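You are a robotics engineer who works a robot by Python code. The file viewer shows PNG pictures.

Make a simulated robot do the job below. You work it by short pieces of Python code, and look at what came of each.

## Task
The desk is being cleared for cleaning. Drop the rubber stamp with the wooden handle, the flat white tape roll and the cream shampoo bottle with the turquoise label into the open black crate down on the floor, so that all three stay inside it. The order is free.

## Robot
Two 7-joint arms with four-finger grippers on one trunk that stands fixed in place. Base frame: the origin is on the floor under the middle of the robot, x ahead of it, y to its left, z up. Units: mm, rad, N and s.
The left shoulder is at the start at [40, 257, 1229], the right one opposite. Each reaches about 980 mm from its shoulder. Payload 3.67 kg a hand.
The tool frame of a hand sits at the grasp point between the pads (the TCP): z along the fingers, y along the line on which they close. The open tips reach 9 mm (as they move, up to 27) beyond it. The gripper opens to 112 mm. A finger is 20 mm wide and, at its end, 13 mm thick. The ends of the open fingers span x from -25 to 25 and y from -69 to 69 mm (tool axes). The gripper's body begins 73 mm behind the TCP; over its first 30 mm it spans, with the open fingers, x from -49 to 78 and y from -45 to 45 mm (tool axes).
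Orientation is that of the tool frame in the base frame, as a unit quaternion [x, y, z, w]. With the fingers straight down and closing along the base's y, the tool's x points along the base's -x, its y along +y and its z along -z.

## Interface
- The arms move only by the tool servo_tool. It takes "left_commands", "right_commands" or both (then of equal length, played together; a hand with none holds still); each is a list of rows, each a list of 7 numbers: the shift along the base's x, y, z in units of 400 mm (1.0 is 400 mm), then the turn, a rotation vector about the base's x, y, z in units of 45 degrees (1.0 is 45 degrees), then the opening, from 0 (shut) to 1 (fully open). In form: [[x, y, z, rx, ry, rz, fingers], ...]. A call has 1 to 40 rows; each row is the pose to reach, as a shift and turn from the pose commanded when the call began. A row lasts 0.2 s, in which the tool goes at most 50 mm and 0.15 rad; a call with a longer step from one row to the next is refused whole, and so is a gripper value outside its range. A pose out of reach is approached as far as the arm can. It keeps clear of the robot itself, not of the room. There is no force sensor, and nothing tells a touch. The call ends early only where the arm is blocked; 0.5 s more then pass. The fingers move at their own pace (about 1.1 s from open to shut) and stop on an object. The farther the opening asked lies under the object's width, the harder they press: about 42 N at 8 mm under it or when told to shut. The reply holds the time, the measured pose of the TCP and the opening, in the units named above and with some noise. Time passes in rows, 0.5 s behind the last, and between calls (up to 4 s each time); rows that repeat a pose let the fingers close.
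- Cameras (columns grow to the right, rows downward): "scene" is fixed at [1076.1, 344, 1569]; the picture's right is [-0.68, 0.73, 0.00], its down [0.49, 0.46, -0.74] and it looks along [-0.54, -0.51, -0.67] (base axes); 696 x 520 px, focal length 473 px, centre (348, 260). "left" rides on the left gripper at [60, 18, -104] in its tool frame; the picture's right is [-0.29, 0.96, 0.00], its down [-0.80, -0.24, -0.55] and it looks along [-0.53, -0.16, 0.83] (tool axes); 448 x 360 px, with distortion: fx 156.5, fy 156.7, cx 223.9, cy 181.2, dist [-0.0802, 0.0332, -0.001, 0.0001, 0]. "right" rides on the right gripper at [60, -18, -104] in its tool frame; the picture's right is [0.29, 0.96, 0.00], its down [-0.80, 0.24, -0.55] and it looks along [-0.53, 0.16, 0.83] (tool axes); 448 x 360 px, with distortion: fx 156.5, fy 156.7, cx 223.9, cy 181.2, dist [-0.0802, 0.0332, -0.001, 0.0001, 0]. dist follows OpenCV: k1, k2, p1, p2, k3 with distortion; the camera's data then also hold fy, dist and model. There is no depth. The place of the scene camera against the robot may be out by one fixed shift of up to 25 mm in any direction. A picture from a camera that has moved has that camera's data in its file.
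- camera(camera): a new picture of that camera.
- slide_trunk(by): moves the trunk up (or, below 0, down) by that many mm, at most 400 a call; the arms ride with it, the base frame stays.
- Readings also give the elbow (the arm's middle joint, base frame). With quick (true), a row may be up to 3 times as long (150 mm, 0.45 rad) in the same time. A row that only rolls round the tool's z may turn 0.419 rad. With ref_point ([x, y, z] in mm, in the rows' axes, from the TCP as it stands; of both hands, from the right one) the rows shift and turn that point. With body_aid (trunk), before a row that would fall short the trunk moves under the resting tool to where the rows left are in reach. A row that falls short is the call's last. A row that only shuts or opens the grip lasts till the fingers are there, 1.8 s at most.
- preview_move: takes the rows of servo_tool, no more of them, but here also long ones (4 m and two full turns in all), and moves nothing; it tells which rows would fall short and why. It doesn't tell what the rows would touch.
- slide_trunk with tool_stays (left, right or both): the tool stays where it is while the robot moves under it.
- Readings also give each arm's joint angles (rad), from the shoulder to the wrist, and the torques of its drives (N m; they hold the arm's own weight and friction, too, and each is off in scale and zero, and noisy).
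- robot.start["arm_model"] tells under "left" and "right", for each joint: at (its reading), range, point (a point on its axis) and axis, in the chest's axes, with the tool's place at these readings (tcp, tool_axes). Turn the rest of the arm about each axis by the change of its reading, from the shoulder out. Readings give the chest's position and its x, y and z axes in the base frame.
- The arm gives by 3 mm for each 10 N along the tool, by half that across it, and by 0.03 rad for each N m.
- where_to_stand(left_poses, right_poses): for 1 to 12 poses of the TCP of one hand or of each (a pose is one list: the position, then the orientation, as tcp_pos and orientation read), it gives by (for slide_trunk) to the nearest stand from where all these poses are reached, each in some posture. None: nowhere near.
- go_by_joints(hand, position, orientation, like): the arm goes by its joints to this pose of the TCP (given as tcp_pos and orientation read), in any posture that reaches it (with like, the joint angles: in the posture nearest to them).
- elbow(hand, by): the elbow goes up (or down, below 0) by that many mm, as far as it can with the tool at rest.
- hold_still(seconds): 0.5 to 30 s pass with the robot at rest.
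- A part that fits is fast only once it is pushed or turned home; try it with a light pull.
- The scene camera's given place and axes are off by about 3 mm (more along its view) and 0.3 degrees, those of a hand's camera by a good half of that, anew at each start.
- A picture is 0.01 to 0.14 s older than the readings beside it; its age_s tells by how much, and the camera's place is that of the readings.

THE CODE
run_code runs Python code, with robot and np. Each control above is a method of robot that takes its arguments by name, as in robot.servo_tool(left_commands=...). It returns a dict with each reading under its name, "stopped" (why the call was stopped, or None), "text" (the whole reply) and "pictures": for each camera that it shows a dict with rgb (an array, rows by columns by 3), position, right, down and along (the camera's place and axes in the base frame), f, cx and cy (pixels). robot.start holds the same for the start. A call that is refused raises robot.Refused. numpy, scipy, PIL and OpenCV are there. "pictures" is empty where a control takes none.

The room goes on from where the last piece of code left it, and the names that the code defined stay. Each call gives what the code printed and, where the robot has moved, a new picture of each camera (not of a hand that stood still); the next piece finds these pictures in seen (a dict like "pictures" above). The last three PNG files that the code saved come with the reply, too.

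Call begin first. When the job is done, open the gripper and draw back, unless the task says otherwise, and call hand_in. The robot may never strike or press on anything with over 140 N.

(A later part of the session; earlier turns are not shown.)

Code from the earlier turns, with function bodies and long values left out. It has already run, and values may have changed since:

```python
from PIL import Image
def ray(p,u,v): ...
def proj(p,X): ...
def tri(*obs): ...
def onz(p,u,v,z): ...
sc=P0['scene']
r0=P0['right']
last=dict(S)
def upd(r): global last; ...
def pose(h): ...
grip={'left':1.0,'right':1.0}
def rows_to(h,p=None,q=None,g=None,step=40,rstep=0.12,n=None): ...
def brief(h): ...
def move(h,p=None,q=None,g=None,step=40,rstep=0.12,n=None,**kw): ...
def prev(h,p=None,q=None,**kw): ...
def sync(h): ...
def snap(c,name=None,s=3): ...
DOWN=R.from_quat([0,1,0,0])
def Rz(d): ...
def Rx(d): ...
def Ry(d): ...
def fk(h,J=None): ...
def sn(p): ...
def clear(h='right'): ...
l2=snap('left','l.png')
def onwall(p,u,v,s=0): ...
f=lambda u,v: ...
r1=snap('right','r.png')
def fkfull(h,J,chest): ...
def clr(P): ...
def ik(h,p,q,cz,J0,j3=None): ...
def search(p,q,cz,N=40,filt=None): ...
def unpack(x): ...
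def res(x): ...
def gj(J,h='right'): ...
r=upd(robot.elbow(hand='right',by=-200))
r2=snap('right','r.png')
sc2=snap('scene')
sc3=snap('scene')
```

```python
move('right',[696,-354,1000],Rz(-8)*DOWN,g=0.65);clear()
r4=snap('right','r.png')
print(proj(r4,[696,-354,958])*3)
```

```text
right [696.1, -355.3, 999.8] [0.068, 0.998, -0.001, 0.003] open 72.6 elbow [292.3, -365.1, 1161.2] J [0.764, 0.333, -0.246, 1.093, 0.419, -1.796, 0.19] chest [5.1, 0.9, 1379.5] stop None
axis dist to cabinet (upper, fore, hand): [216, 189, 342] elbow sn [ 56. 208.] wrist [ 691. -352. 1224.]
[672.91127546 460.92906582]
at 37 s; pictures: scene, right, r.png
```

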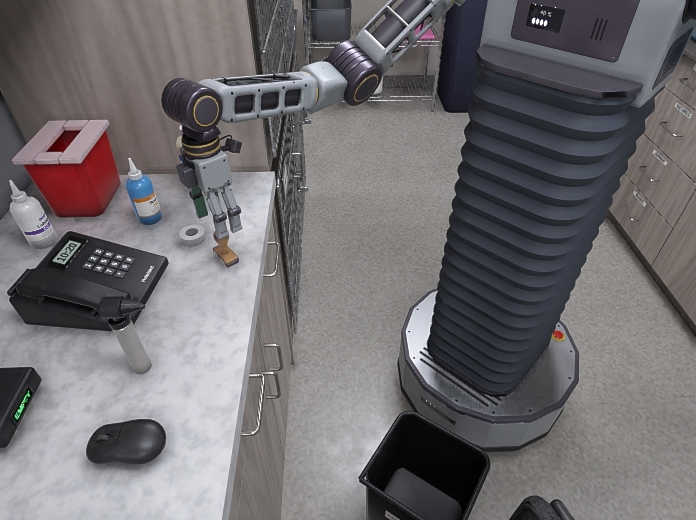

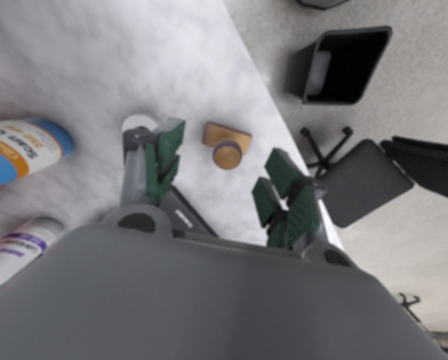

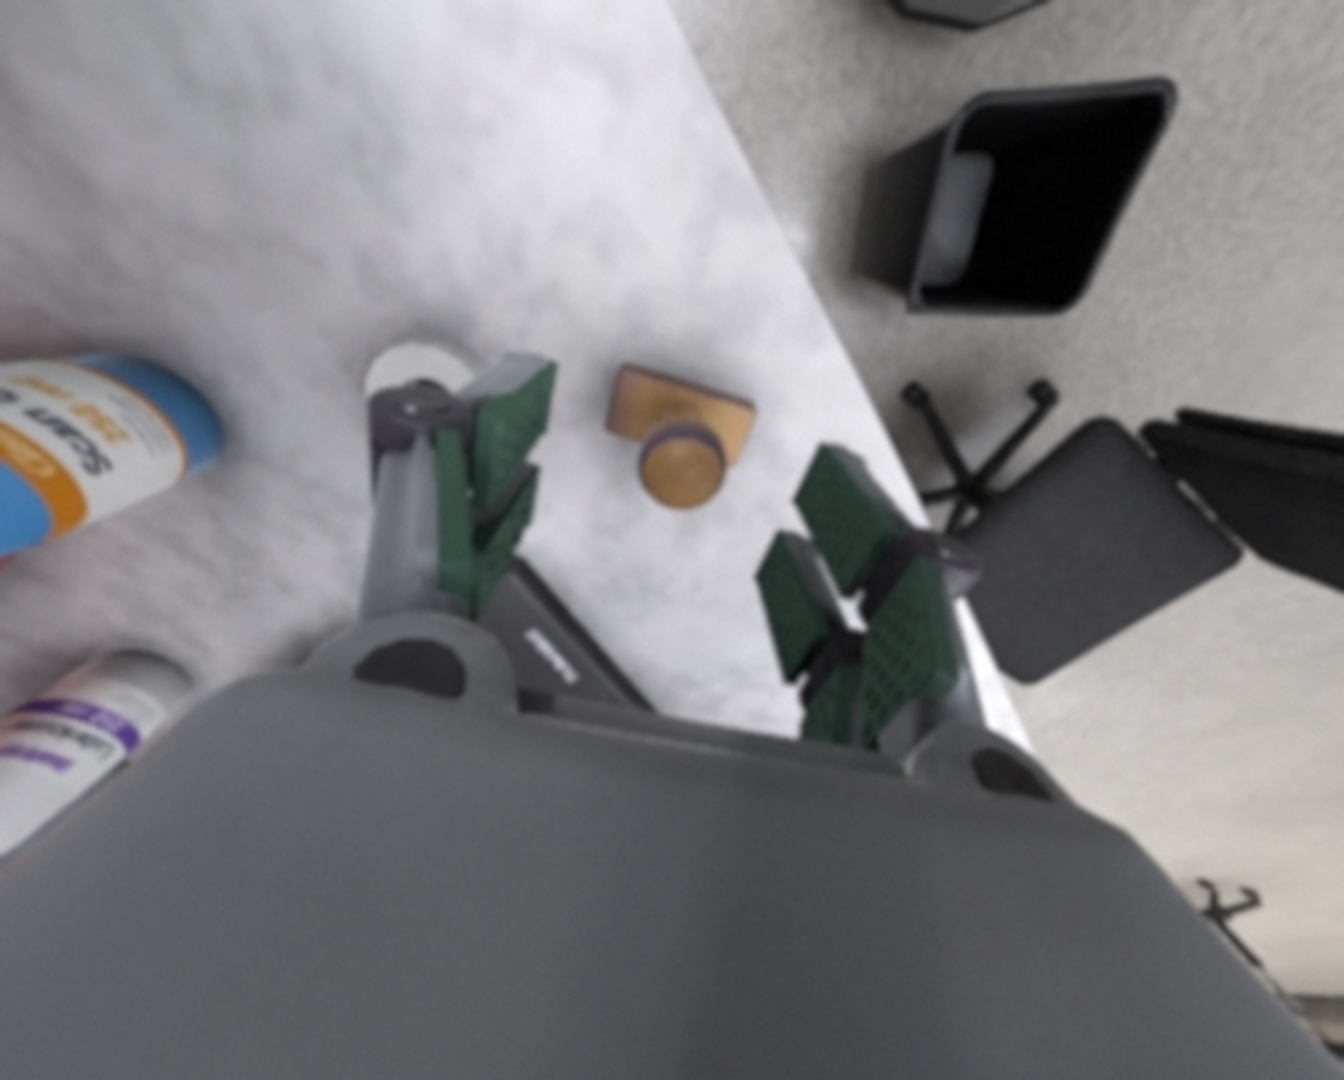

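```python
print('knob',tri((r4,*f(682,466)),(r2,*f(750,582))))
def tooltip(p,u,v,y):
    pp,qq=pose('right');o,d=ray(p,u,v);o=qq.inv().apply(o-pp);d=qq.inv().apply(d);return (o+d*(y-o[1])/d[1]).round(1)
def tooltipx(p,u,v,x):
    pp,qq=pose('right');o,d=ray(p,u,v);o=qq.inv().apply(o-pp);d=qq.inv().apply(d);return (o+d*(x-o[0])/d[0]).round(1)
print(tooltip(r4,*f(828,445),36.3),tooltip(r4,*f(756,577),36.3),tooltipx(r4,*f(756,577),-25),tooltipx(r4,*f(556,364),25))
print('stamp base corners',tri((r4,*f(625,366)),(r2,*f(703,488))),tri((r4,*f(755,407)),(r2,*f(794,527))))
print('phone corner',tri((r2,*f(584,608)),(r1,*f(503,578))))
```

```text
knob (array([ 700.2, -350.7,  951.9]), [0.5, 0.5])
[29.  36.3 14.4] [-20.9  36.3  18.2] [-25.   39.   24.2] [ 25.  -39.9  27.4]
stamp base corners (array([ 682.3, -377.9,  899.2]), [1.0, 1.0]) (array([ 690. , -319.5,  901.4]), [0.8, 0.8])
phone corner (array([ 792.3, -425.4,  896.2]), [0.2, 0.2])
at 37 s; pictures: none, as the robot has not moved
```

```python
def setg(h,g,n=1):
    upd(robot.servo_tool(**{h+'_commands':[[0,0,0,0,0,0,g]]*n}));grip[h]=g;brief(h)
move('right',[697.5,-352,948],step=20)
r5=snap('right','r5.png',2)
setg('right',0.0,2)
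move('right',[697.5,-352,1010],step=25)
r6=snap('right','r6.png',2)
```

```text
right [696.8, -353.9, 948.1] [0.068, 0.998, -0.002, 0.002] open 72.6 elbow [290.7, -357.6, 1154.6] J [0.745, 0.312, -0.258, 0.997, 0.403, -1.686, 0.175] chest [5.5, 1.2, 1379.5] stop None
right [696.7, -353.6, 948.3] [0.069, 0.998, -0.001, 0.001] open 30.1 elbow [291.7, -358.3, 1155.2] J [0.745, 0.311, -0.258, 0.995, 0.403, -1.688, 0.175] chest [5.3, 1.2, 1379.5] stop None
right [696.7, -350.6, 1010.3] [0.069, 0.998, -0.002, 0.0] open 30.1 elbow [298.8, -363.5, 1160.9] J [0.777, 0.33, -0.244, 1.101, 0.414, -1.822, 0.195] chest [5.4, 1.2, 1379.5] stop None
at 40 s; pictures: scene, right, r5.png, r6.png
```

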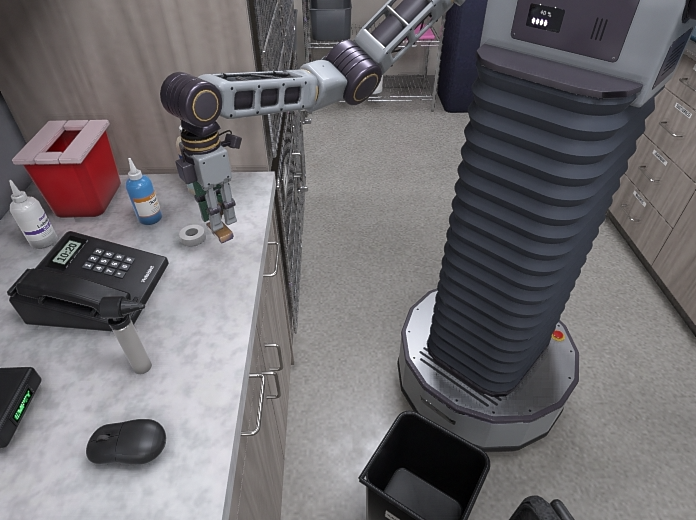

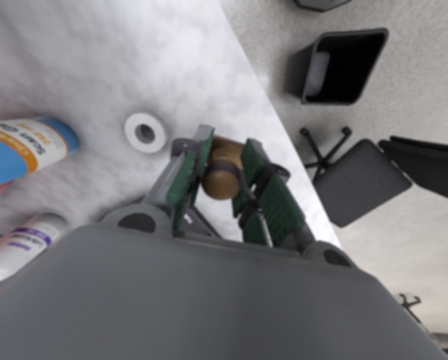

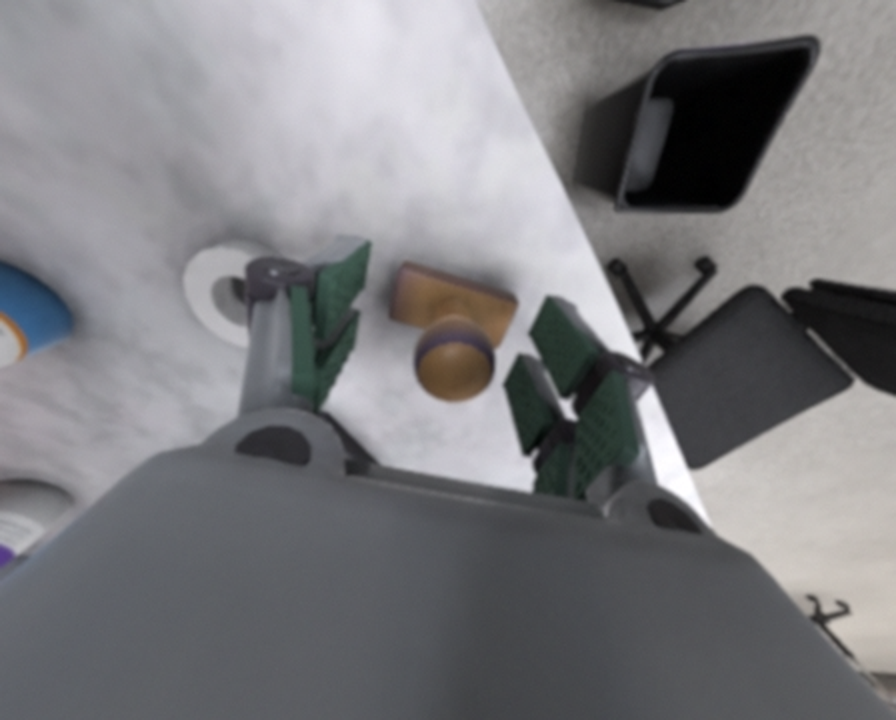

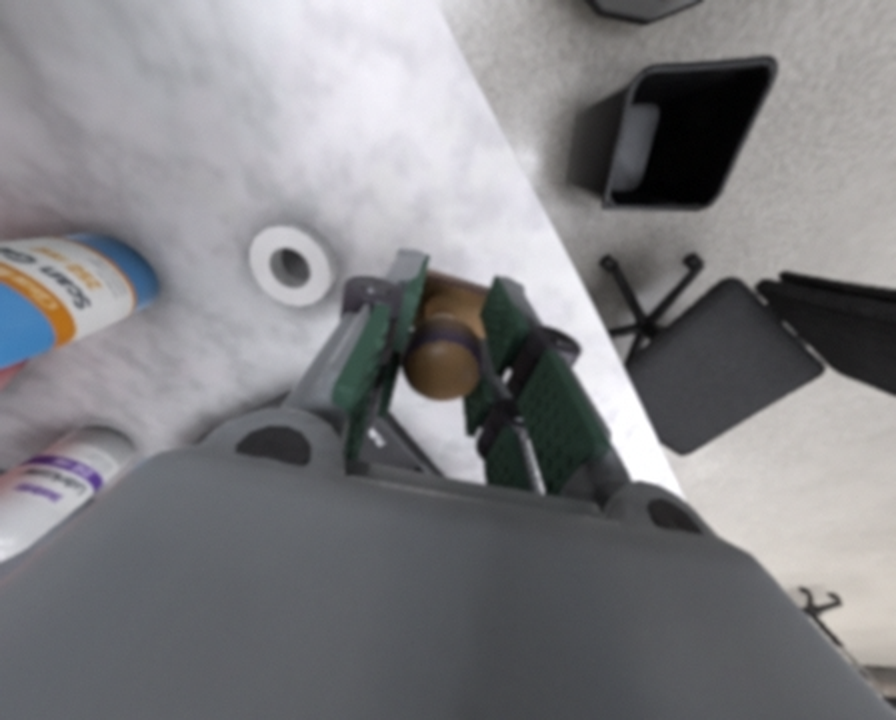

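```python
prev('right',[640,-200,1010],DOWN)
move('right',[640,-200,1010],DOWN);clear()
prev('right',[530,100,900],Rz(10)*DOWN)
print(robot.where_to_stand(right_poses=[[523,113,250]+list((Rz(10)*DOWN).as_quat())])['text'])
```

```text
every row is in reach
right [638.9, -202.2, 1009.9] [-0.001, 1.0, -0.002, 0.001] open 30.1 elbow [265.6, -311.1, 1116.0] J [0.623, 0.195, -0.349, 1.414, 0.379, -1.939, 0.326] chest [5.4, 1.4, 1380.4] stop None
axis dist to cabinet (upper, fore, hand): [273, 266, 419] elbow sn [ 72. 263.] wrist [ 635. -198. 1235.]
every row is in reach
by: None
at 42 s; pictures: scene, right
```

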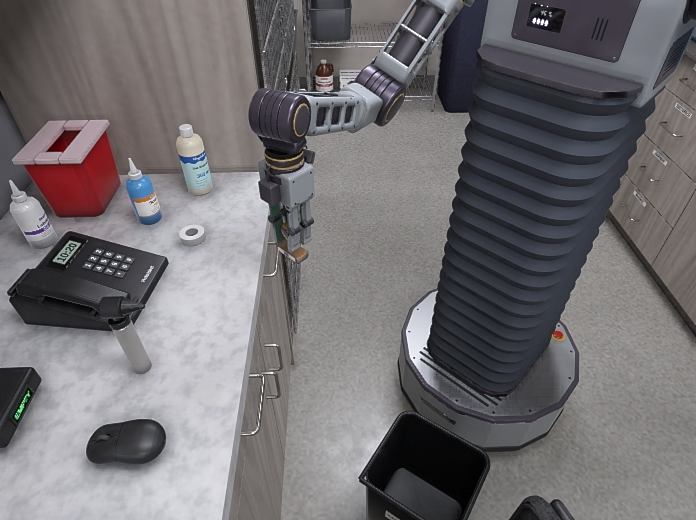

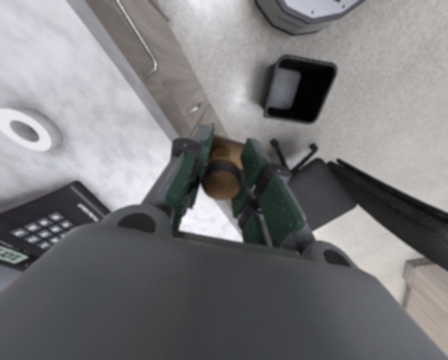

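```python
move('right',[530,100,900],Rz(10)*DOWN);clear()
def trunk(by,**kw):
    r=upd(robot.slide_trunk(by=by,**kw));sync('left');sync('right');brief('right');print(last['left_tcp_pos'],last['trunk travel left (down, up)'])
trunk(-280)
for z in (450,400,350,300,270):
    print(z,robot.where_to_stand(right_poses=[[523,113,z]+list((Rz(10)*DOWN).as_quat())])['text'])
r7=snap('right','r.png')
```

```text
right [530.2, 99.7, 900.4] [-0.088, 0.996, 0.001, -0.001] open 30.1 elbow [224.6, -164.7, 1091.3] J [0.501, -0.197, -0.7, 1.225, 0.182, -1.724, 0.559] chest [3.9, 2.5, 1379.8] stop None
axis dist to cabinet (upper, fore, hand): [423, 423, 659] elbow sn [146. 398.] wrist [ 526.   99. 1125.]
right [529.4, 98.7, 674.8] [-0.088, 0.996, 0.001, 0.0] open 30.1 elbow [226.1, -169.8, 869.6] J [0.51, -0.187, -0.717, 1.22, 0.202, -1.717, 0.571] chest [4.2, 3.9, 1154.8] stop None
[368.5, 380.2, 1144.4] [-273.0, 241.0]
450 by: -200.0
400 by: -200.0
350 by: -200.0
300 by: None
270 by: None
at 48 s; pictures: scene, right, left, r.png
```

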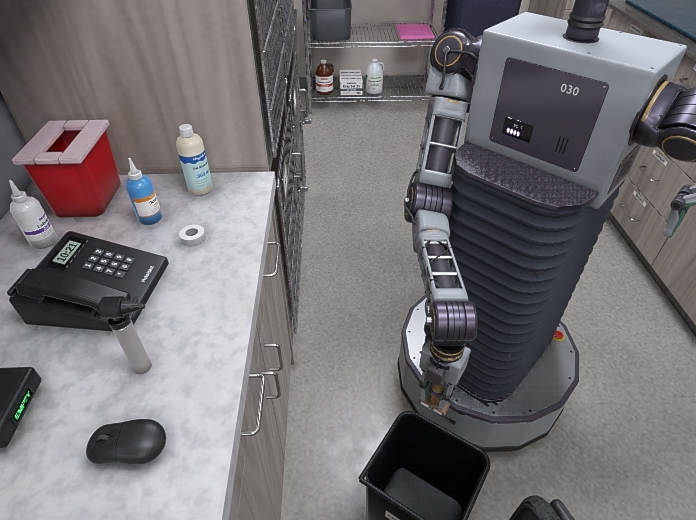

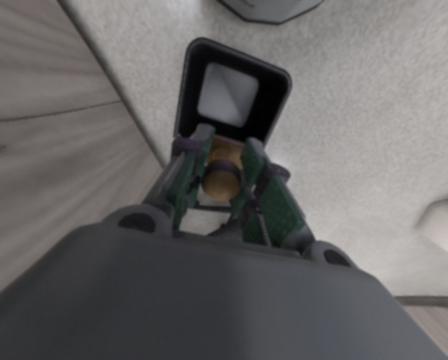

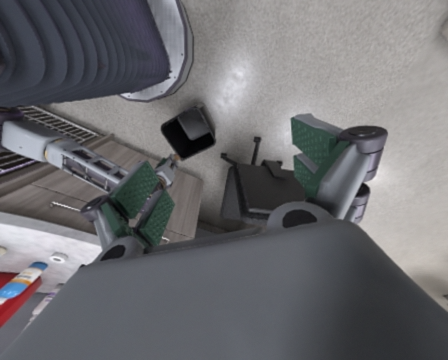

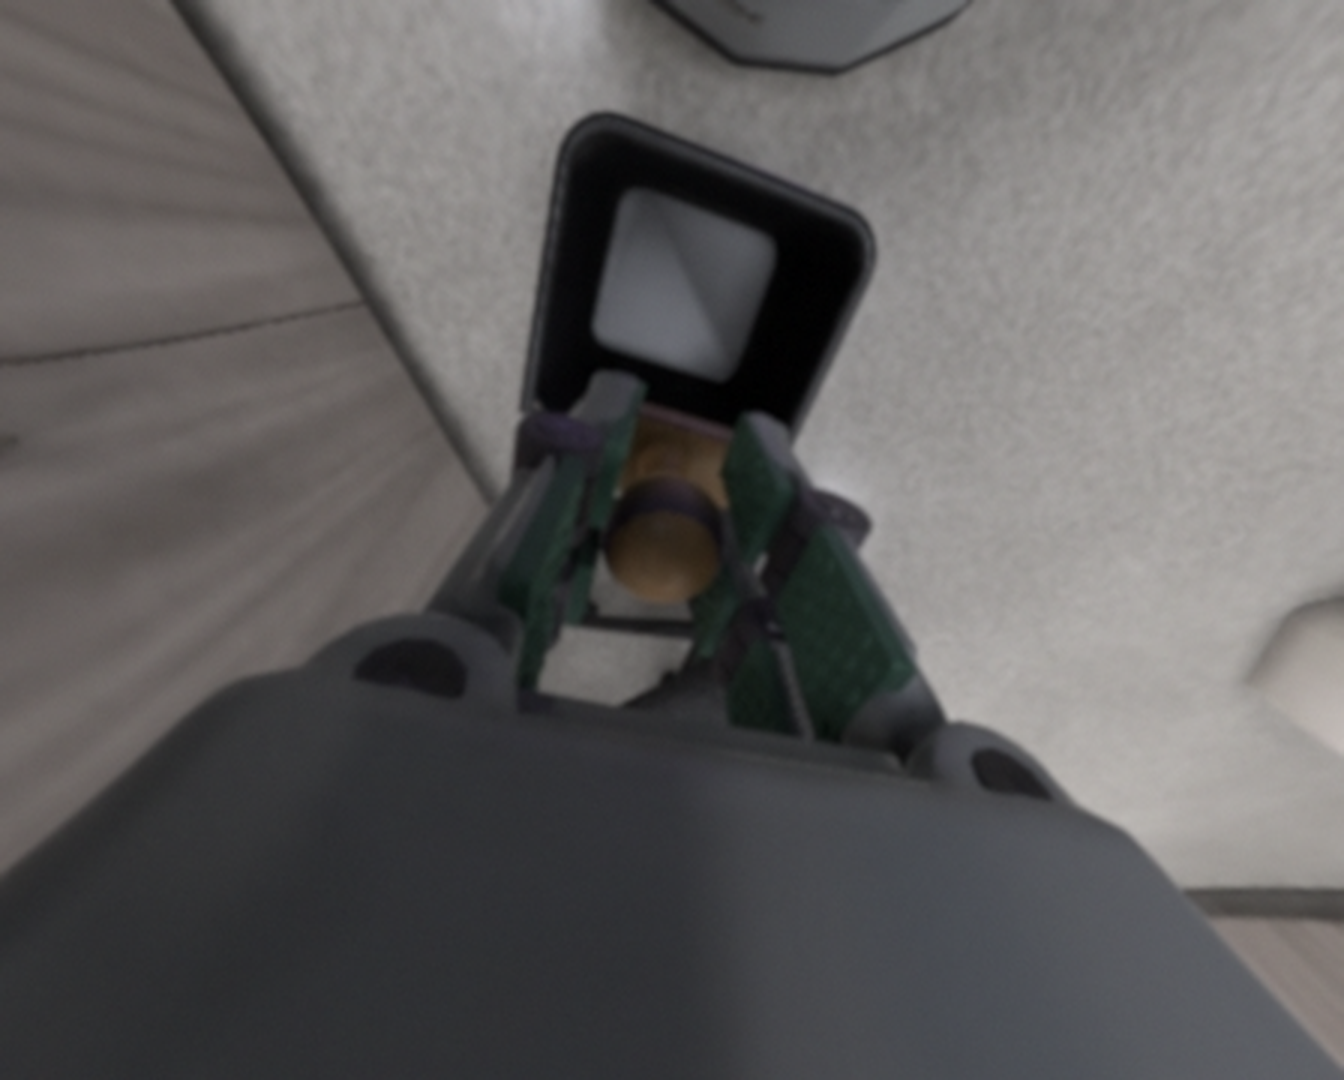

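```python
print(last['text'])
upd(robot.hold_still(seconds=0.5));brief('right');print(r7['position'])
r7=snap('right')
for u,v in [(600,112),(872,230),(522,410),(795,440),(745,165),(545,280),(840,330)]:
    print(onz(r7,*f(u,v),325))
print('bottom',[onz(r7,*f(u,v),10) for u,v in [(625,185),(780,240),(730,385),(590,338)]])
```

```text
clock: 47.7
left_tcp_pos: [368.5, 380.2, 1144.4]
left_orientation: [-0.004, 1.0, 0.001, 0.001]
left_opening: 112.1
left_joint angles: [2.599, 1.489, -2.03, 2.182, -1.169, 1.979, -2.379]
left_joint torques: [13.27, -14.43, 10.09, -4.27, 0.17, 0.07, -0.03]
left_elbow: [80.7, 605.3, 1195.2]
right_tcp_pos: [529.4, 98.7, 674.8]
right_orientation: [-0.088, 0.996, 0.001, 0.0]
right_opening: 30.1
right_joint angles: [0.51, -0.187, -0.717, 1.22, 0.202, -1.717, 0.571]
right_joint torques: [21.09, -11.28, 1.95, 12.09, -0.07, 0.08, 0.0]
right_elbow: [226.1, -169.8, 869.6]
right hand out of reach, approached as far as the arm can: row 1 (row 1: the arm would meet the robot's body; short by 52.0 mm and 0.0 rad)
trunk travel left (down, up): [-273.0, 241.0]
chest position: [4.2, 3.9, 1154.8]
chest axes: [[1.0, 0.0, -0.0034], [0.0, 1.0, -0.0023], [0.0034, 0.0023, 1.0]]
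right [529.7, 98.9, 674.6] [-0.088, 0.996, 0.001, 0.0] open 30.1 elbow [226.1, -169.8, 869.6] J [0.511, -0.187, -0.717, 1.22, 0.202, -1.717, 0.571] chest [4.4, 4.0, 1154.7] stop None
[473.   69.1 778.5]
[424.6 -15.6 325. ]
[391.5 211.9 325. ]
[667.8   1.  325. ]
[572.8 259.  325. ]
[403.1  96.5 325. ]
[548.7 -15.8 325. ]
[466.6 235.6 325. ]
bottom [array([445.2, -16.3,  10. ]), array([404.8, 203.3,  10. ]), array([612.4, 243.1,  10. ]), array([647. ,  14.2,  10. ])]
at 48 s; pictures: scene
```

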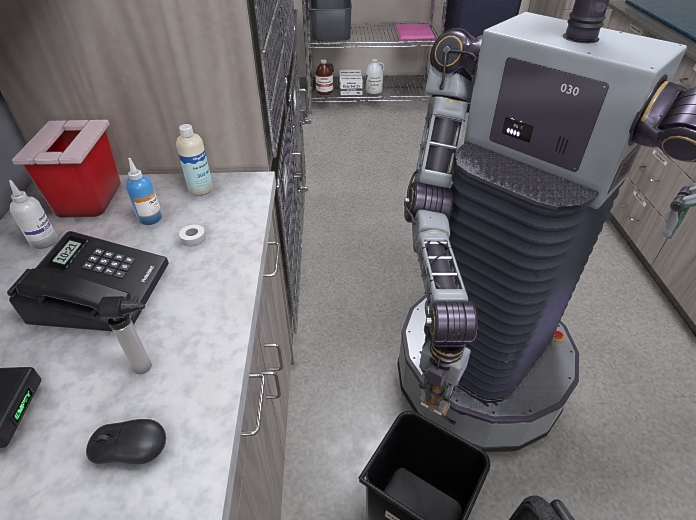

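```python
def elb(by):
    r=upd(robot.elbow(hand='right',by=by));brief('right');print([l for l in r['text'].split('\n') if 'reach' in l or 'block' in l])
def trunk(by,**kw):
    r=upd(robot.slide_trunk(by=by,**kw));sync('left');sync('right');brief('right');print(last['left_tcp_pos'],last['trunk travel left (down, up)'],[l for l in r['text'].split('\n') if 'reach' in l or 'block' in l])
elb(110)
sync('right');move('right',[527,111,720],Rz(10)*DOWN)
trunk(-200)
prev('right',[527,111,250],step=20)
```

```text
right [529.9, 97.9, 672.6] [-0.088, 0.996, 0.001, 0.0] open 30.1 elbow [346.5, -252.7, 973.5] J [1.042, 0.082, -1.508, 1.225, 1.063, -1.408, 0.993] chest [3.6, 2.0, 1151.8] stop None
[]
right [526.9, 112.5, 720.2] [-0.088, 0.996, -0.001, 0.001] open 30.1 elbow [353.0, -250.5, 996.0] J [1.098, 0.073, -1.485, 1.285, 1.1, -1.48, 1.037] chest [3.8, 2.0, 1152.1] stop None
right [526.5, 111.7, 520.6] [-0.088, 0.996, -0.001, 0.002] open 30.1 elbow [355.0, -252.7, 795.2] J [1.1, 0.075, -1.487, 1.285, 1.101, -1.478, 1.037] chest [3.1, 2.5, 950.4] stop None
[369.6, 379.5, 942.4] [-73.0, 441.0] []
right hand would fall short: row 12, 13, 14 (row 12: the arm would meet the robot's body; short by 5.0 mm and 0.0 rad; the last pose is in reach with the trunk moved by -50.0 mm; with body_aid the robot looks for a place from which the rows are in reach)
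at 55 s; pictures: scene, right, left
```

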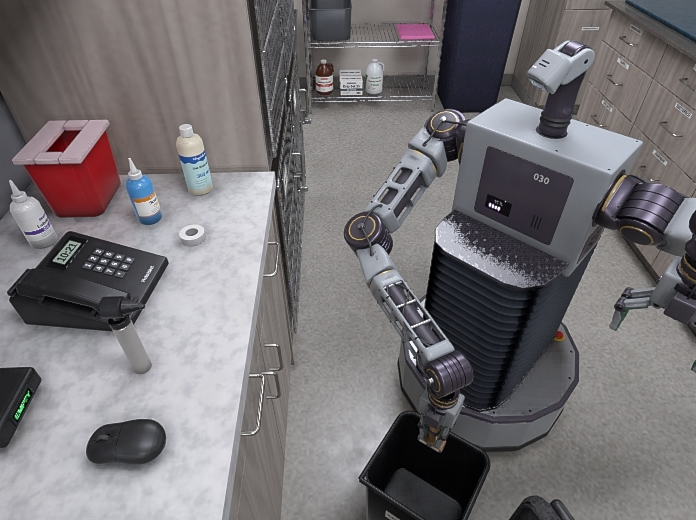

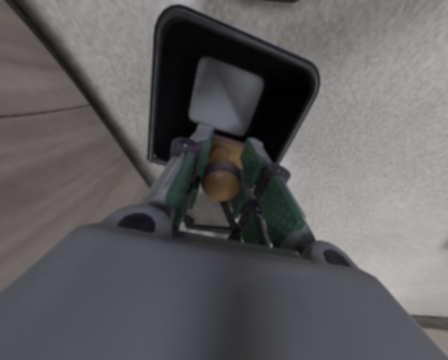

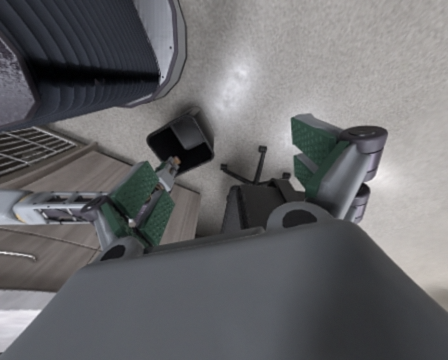

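```python
trunk(-68)
prev('right',[535,112,230],step=20)
move('right',[535,112,270],step=30)
r8=snap('right','r.png',2)
prev('right',[535,112,200],step=10)
```

```text
right [526.6, 110.9, 454.0] [-0.088, 0.996, -0.001, 0.002] open 30.1 elbow [358.8, -249.9, 729.1] J [1.098, 0.075, -1.485, 1.283, 1.1, -1.48, 1.035] chest [3.4, 2.0, 885.6] stop None
[369.4, 379.2, 876.3] [-5.0, 509.0] []
right hand would fall short: row 12 (row 12: the arm would meet the robot's body; short by 7.0 mm and 0.0 rad; no clear posture reaches the last pose from here; it does with the tool turned by [0.436, -0.297, 0.0] rad about the base axes; with body_aid the robot looks for a place from which the rows are in reach)
right [534.9, 113.4, 268.3] [-0.088, 0.996, -0.001, 0.001] open 30.1 elbow [305.6, -165.7, 674.2] J [0.894, -0.171, -1.56, 0.675, 1.018, -1.145, 0.791] chest [3.4, 2.2, 885.4] stop None
right hand would fall short: row 4, 5, 6, 7 (row 4: the arm would meet the robot's body; short by 9.0 mm and 0.0 rad; no clear posture reaches the last pose from here; with body_aid the robot looks for a place from which the rows are in reach)
at 58 s; pictures: scene, right, left, r.png
```

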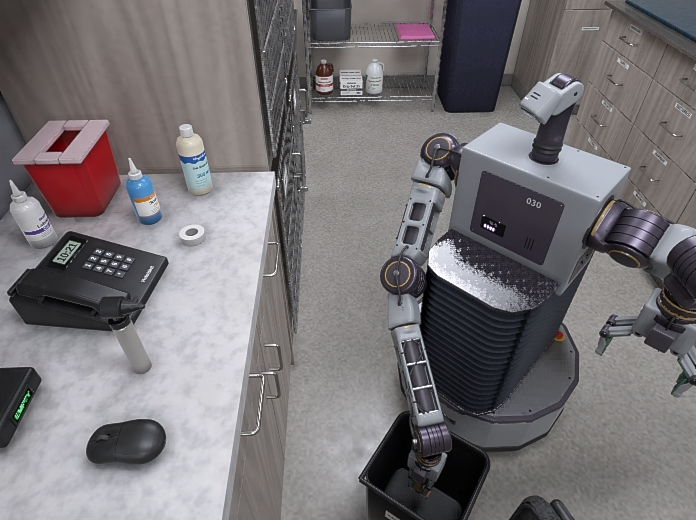

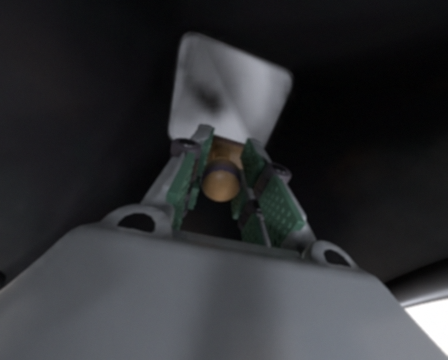

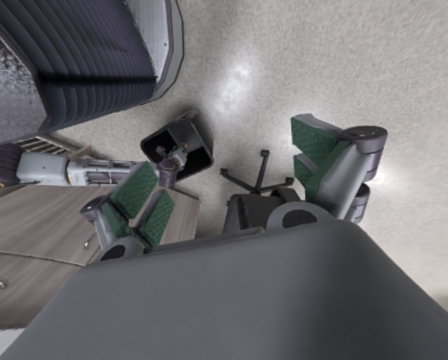

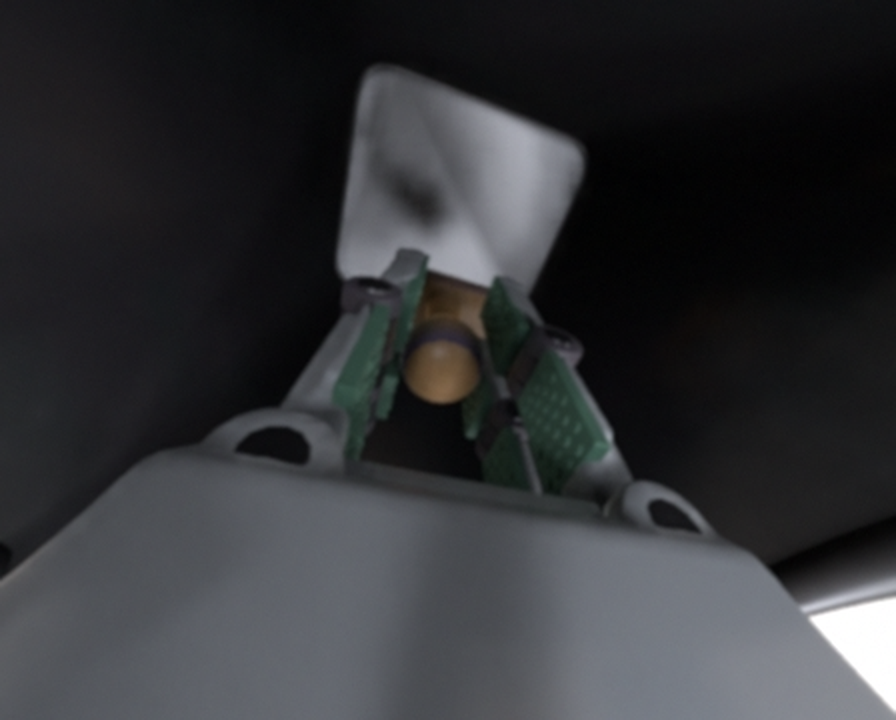

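```python
move('right',[533,110,250],step=20)
setg('right',0.55,3)
r9=snap('right','r.png',2)
move('right',[530,111,460],step=35)
r10=snap('right','r2.png',3)
```

```text
right [533.1, 109.7, 249.6] [-0.088, 0.996, -0.001, 0.001] open 30.1 elbow [293.0, -153.9, 664.6] J [0.867, -0.213, -1.555, 0.576, 1.014, -1.1, 0.745] chest [3.4, 2.2, 885.4] stop None
right [533.1, 111.4, 248.5] [-0.088, 0.996, -0.002, 0.001] open 61.6 elbow [296.3, -146.1, 669.2] J [0.867, -0.22, -1.555, 0.562, 1.016, -1.1, 0.738] chest [3.3, 2.3, 885.4] stop None
right [529.8, 112.8, 459.5] [-0.088, 0.996, -0.001, 0.001] open 61.6 elbow [357.2, -247.4, 731.5] J [1.108, 0.068, -1.478, 1.272, 1.107, -1.487, 1.026] chest [3.4, 2.0, 885.2] stop None
at 62 s; pictures: scene, right, r.png, r2.png
```

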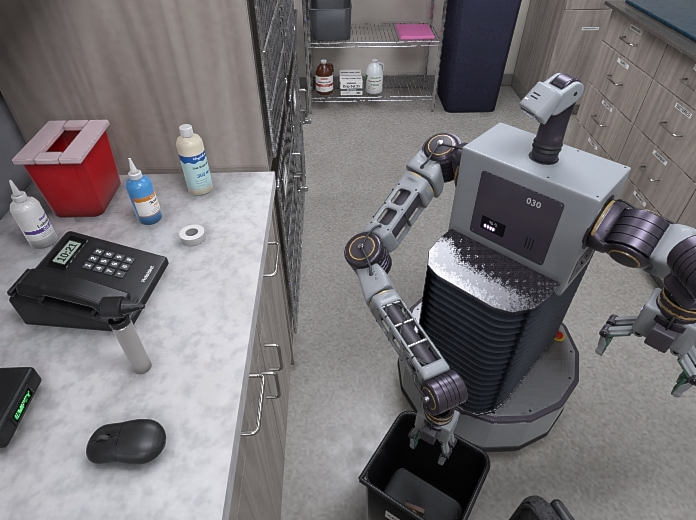

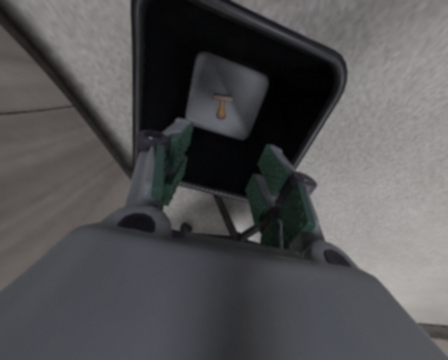

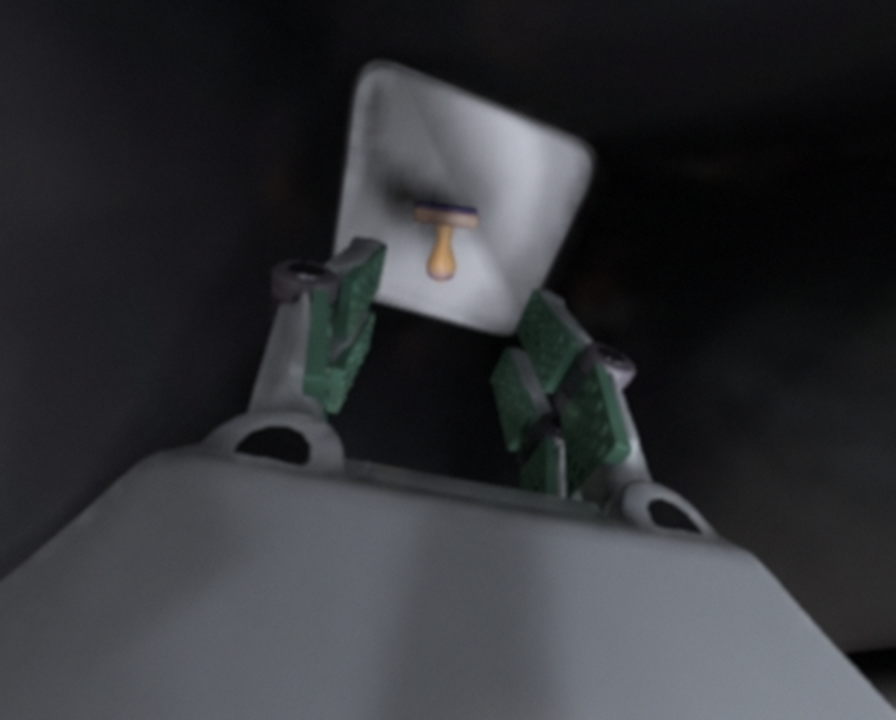

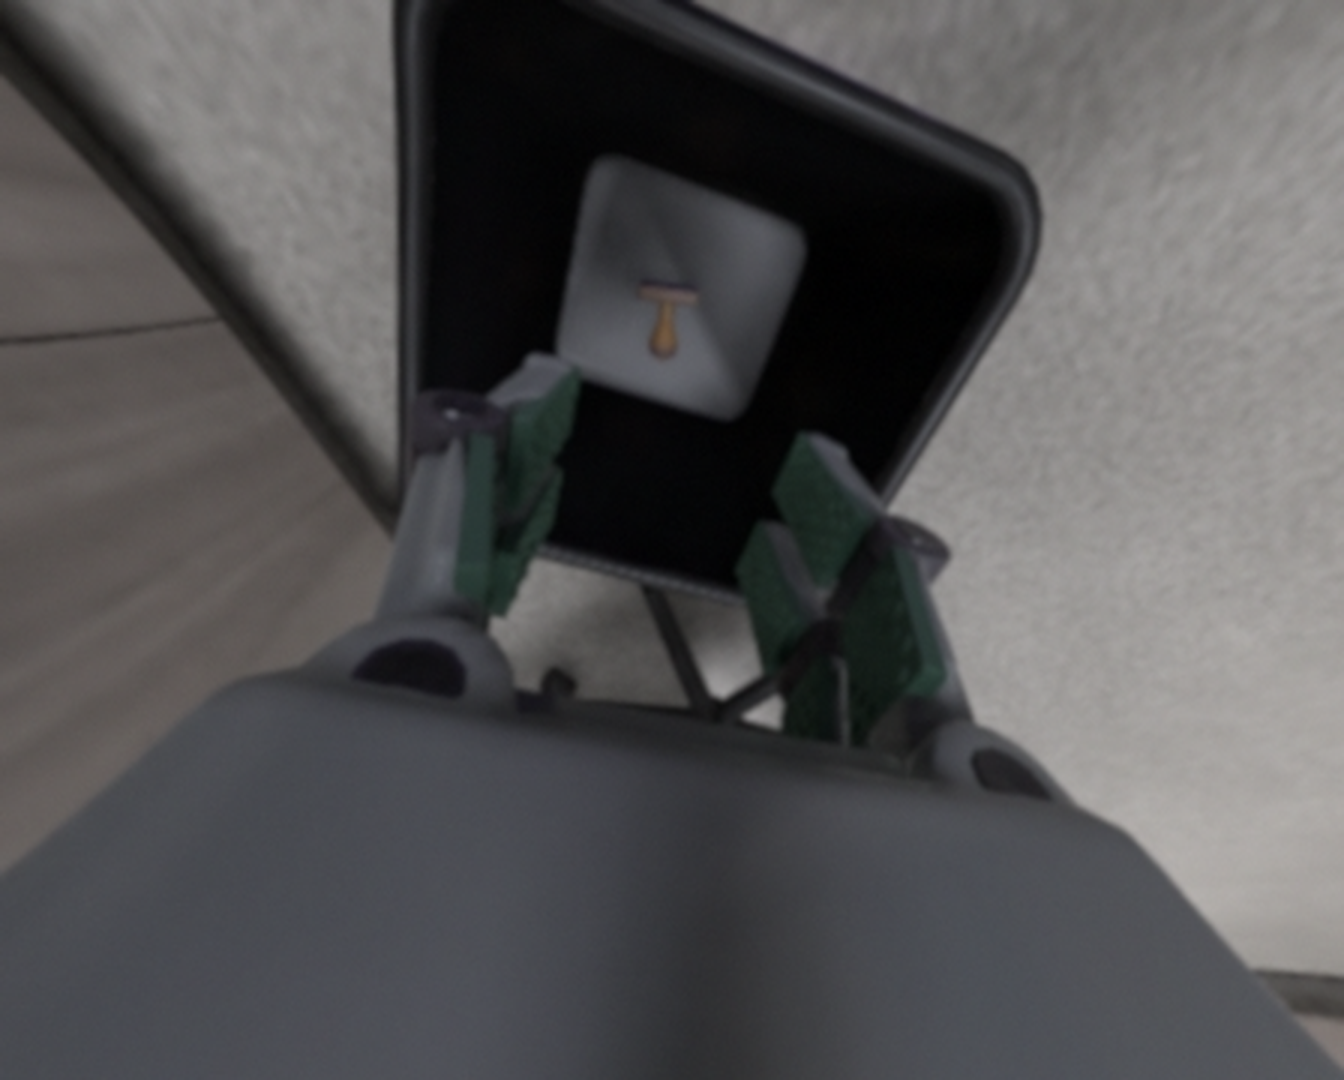

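```python
trunk(300);trunk(1380-last['chest position'][2])
sync('right');move('right',[560,20,960],Rz(5)*DOWN)
elb(-140);sync('right')
move('right',[660,-220,1020],DOWN,g=0.8);clear()
elb(-60);clear()
```

```text
right [530.8, 113.6, 758.8] [-0.088, 0.996, -0.002, 0.0] open 61.6 elbow [358.7, -248.6, 1028.7] J [1.107, 0.068, -1.477, 1.274, 1.107, -1.491, 1.028] chest [4.6, 3.1, 1182.9] stop None
[369.2, 381.4, 1173.5] [-305.0, 209.0] []
right [531.6, 113.5, 954.0] [-0.088, 0.996, -0.002, 0.0] open 61.6 elbow [356.5, -248.7, 1225.6] J [1.105, 0.07, -1.478, 1.276, 1.105, -1.489, 1.028] chest [5.6, 3.6, 1380.5] stop None
[369.5, 382.0, 1369.0] [-502.0, 12.0] []
right [559.2, 19.4, 960.8] [-0.044, 0.999, 0.0, 0.002] open 61.6 elbow [351.2, -322.4, 1230.7] J [1.11, 0.29, -1.44, 1.415, 1.129, -1.492, 1.026] chest [5.7, 1.5, 1378.8] stop None
right [559.1, 19.9, 961.1] [-0.043, 0.999, 0.001, 0.001] open 61.6 elbow [238.7, -213.3, 1093.3] J [0.532, -0.066, -0.616, 1.412, 0.262, -1.876, 0.569] chest [3.9, 2.6, 1380.2] stop None
[]
right [661.1, -220.4, 1018.8] [-0.002, 1.0, -0.001, -0.002] open 89.4 elbow [283.8, -323.3, 1134.9] J [0.689, 0.216, -0.347, 1.33, 0.407, -1.922, 0.29] chest [4.6, 1.4, 1380.8] stop None
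axis dist to cabinet (upper, fore, hand): [259, 253, 415] elbow sn [ 78. 247.] wrist [ 656. -219. 1245.]
right [660.9, -219.9, 1019.0] [-0.002, 1.0, 0.0, -0.001] open 89.4 elbow [283.5, -300.0, 1127.7] J [0.668, 0.15, -0.264, 1.332, 0.298, -1.943, 0.227] chest [4.5, 1.7, 1380.8] stop None
['right hand out of reach, approached as far as the arm can: row 1']
axis dist to cabinet (upper, fore, hand): [279, 271, 416] elbow sn [ 91. 264.] wrist [ 656. -218. 1246.]
at 76 s; pictures: scene, right, left
```

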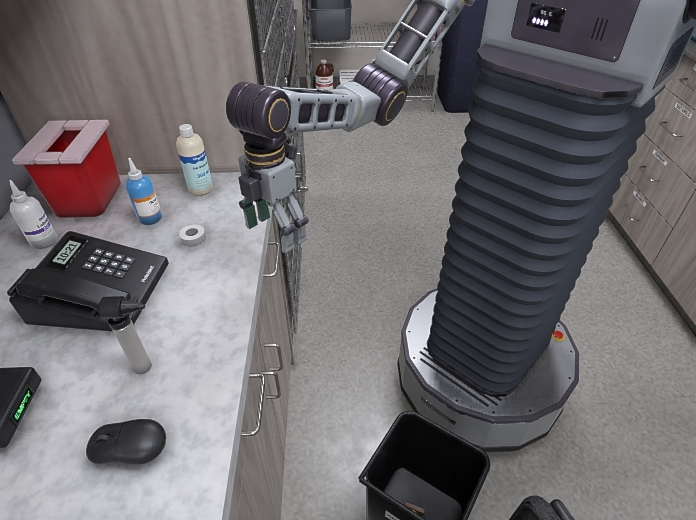

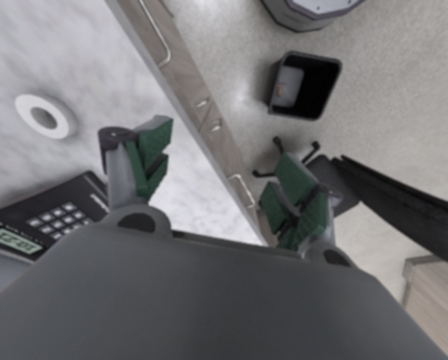

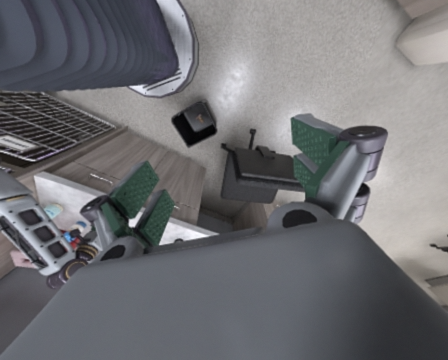

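```python
sync('right')
ra=snap('right')
move('right',[690,-400,1000],DOWN,g=0.75);clear()
rb=snap('right','rb.png')
trunk(-25)
move('right',[708,-459,965],DOWN);clear()
rc=snap('right','rc.png')
```

```text
right [687.9, -400.7, 1000.6] [0.001, 1.0, -0.001, -0.002] open 83.4 elbow [284.6, -372.7, 1160.0] J [0.75, 0.354, -0.15, 1.08, 0.374, -1.808, -0.037] chest [4.6, 0.9, 1380.7] stop None
axis dist to cabinet (upper, fore, hand): [210, 168, 304] elbow sn [ 45. 205.] wrist [ 684. -399. 1227.]
right [688.3, -402.4, 977.2] [0.002, 1.0, -0.002, -0.002] open 83.4 elbow [289.1, -374.3, 1139.4] J [0.749, 0.351, -0.147, 1.075, 0.365, -1.803, -0.04] chest [5.2, 1.1, 1359.0] stop None
[370.7, 380.6, 1348.3] [-477.0, 37.0] []
right [707.0, -458.5, 963.4] [0.003, 1.0, 0.002, 0.001] open 83.4 elbow [310.1, -387.5, 1171.6] J [0.862, 0.387, -0.143, 0.829, 0.368, -1.684, -0.154] chest [5.6, 0.7, 1359.0] stop None
axis dist to cabinet (upper, fore, hand): [190, 146, 277] elbow sn [ 52. 182.] wrist [ 704. -457. 1190.]
at 80 s; pictures: scene, right, left, rb.png, rc.png
```

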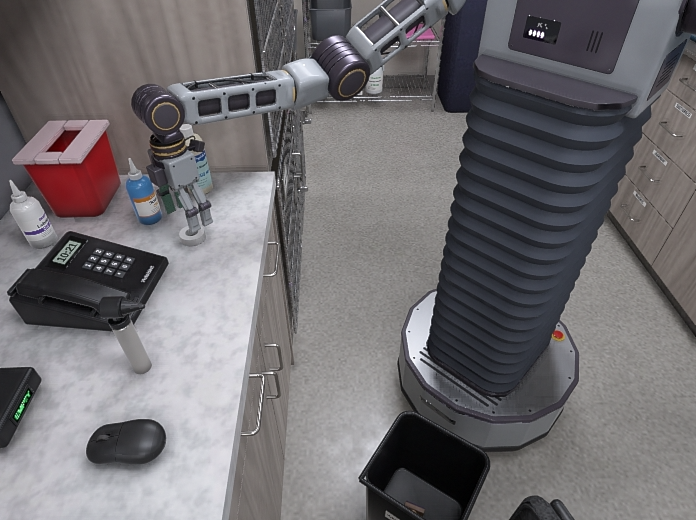

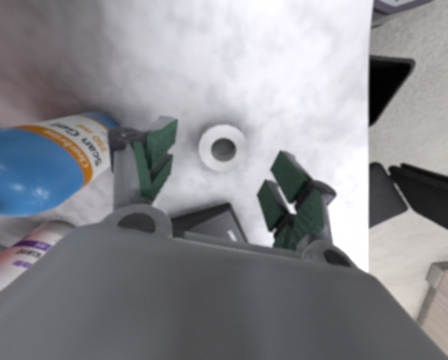

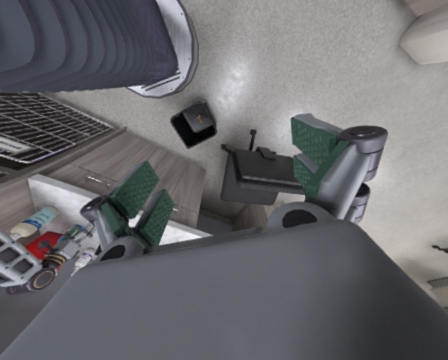

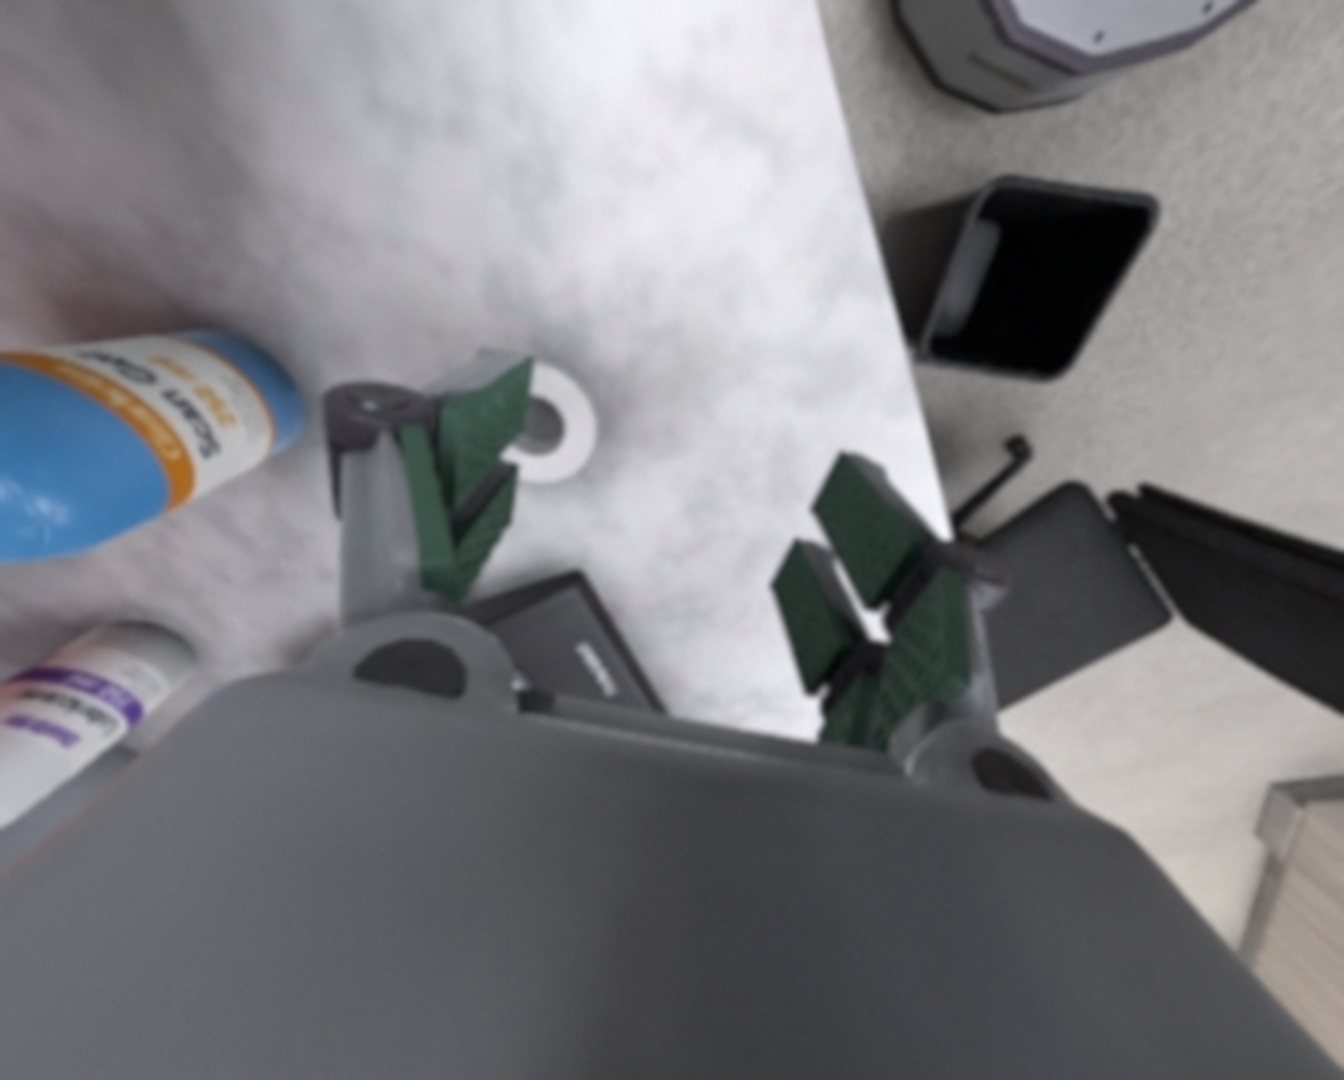

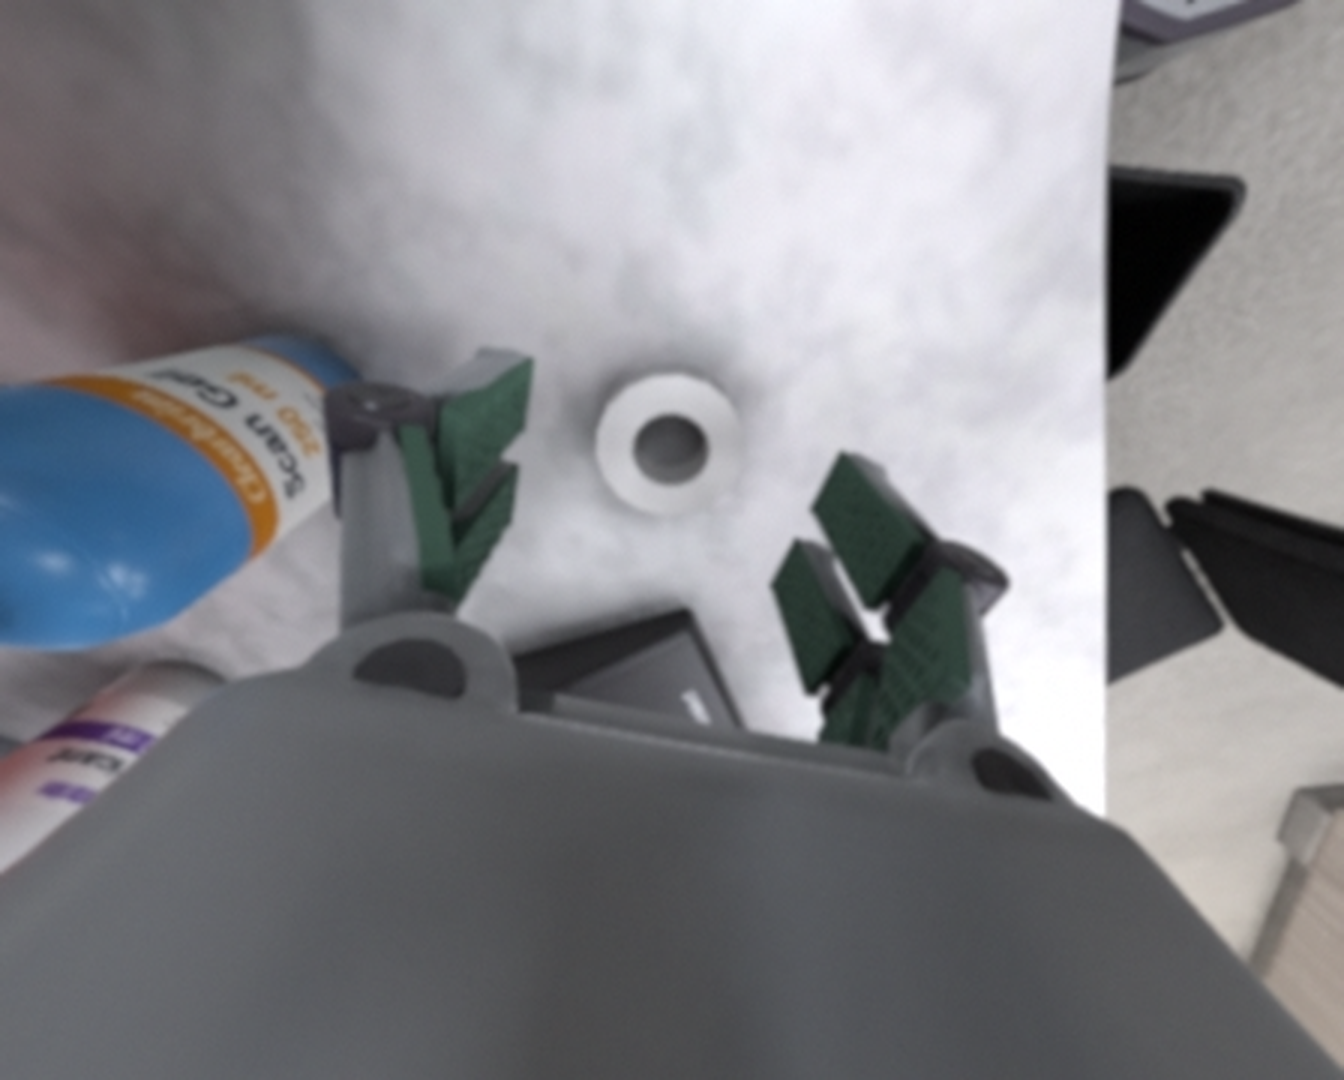

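```python
Image.fromarray(ra['rgb'][70:170,0:120]).resize((1200,1000),Image.BICUBIC).save('a.png')
print('tape top',tri((rc,*f(671,449)),(ra,43.5,117),(r2,*f(548,499)),(r6,290/2-.25,266/2-.25),(r1,*f(468,498))))
print('tape top',tri((rc,*f(671,449)),(ra,43.5,117)))
print('tape top',tri((rc,*f(671,449)),(r6,290/2-.25,266/2-.25)))
# desk edge: planes from two views
def plane(p,a,b):
    o,d1=ray(p,*a);o,d2=ray(p,*b);n=np.cross(d1,d2);return n/np.linalg.norm(n),o
pl=[plane(rc,f(1113,60),f(1105,700)),plane(r2,f(690,0),f(868,515)),plane(r1,f(413,0),f(825,735)),plane(r4,f(667,0),f(925,520))]
for x in (600,700):
    A=np.array([n[1:] for n,o in pl]);b=np.array([n@o-n[0]*x for n,o in pl]);s_=np.linalg.lstsq(A,b,rcond=None)[0];print(x,s_,A@s_-b)
```

```text
tape top (array([ 708.1, -458. ,  910. ]), [0.5, 0.5, 1.0, 0.6, 1.1])
tape top (array([ 707.8, -457.6,  910.2]), [0.4, 0.4])
tape top (array([ 707.8, -457.7,  911.7]), [0.1, 0.1])
600 [-347.1365808   891.69491492] [ 0.40062486 -1.41577582  0.51467155  0.5820922 ]
700 [-248.79768458  893.60010303] [ 0.33640523 -1.95366337  0.44748381  1.24563504]
at 80 s; pictures: a.png
```

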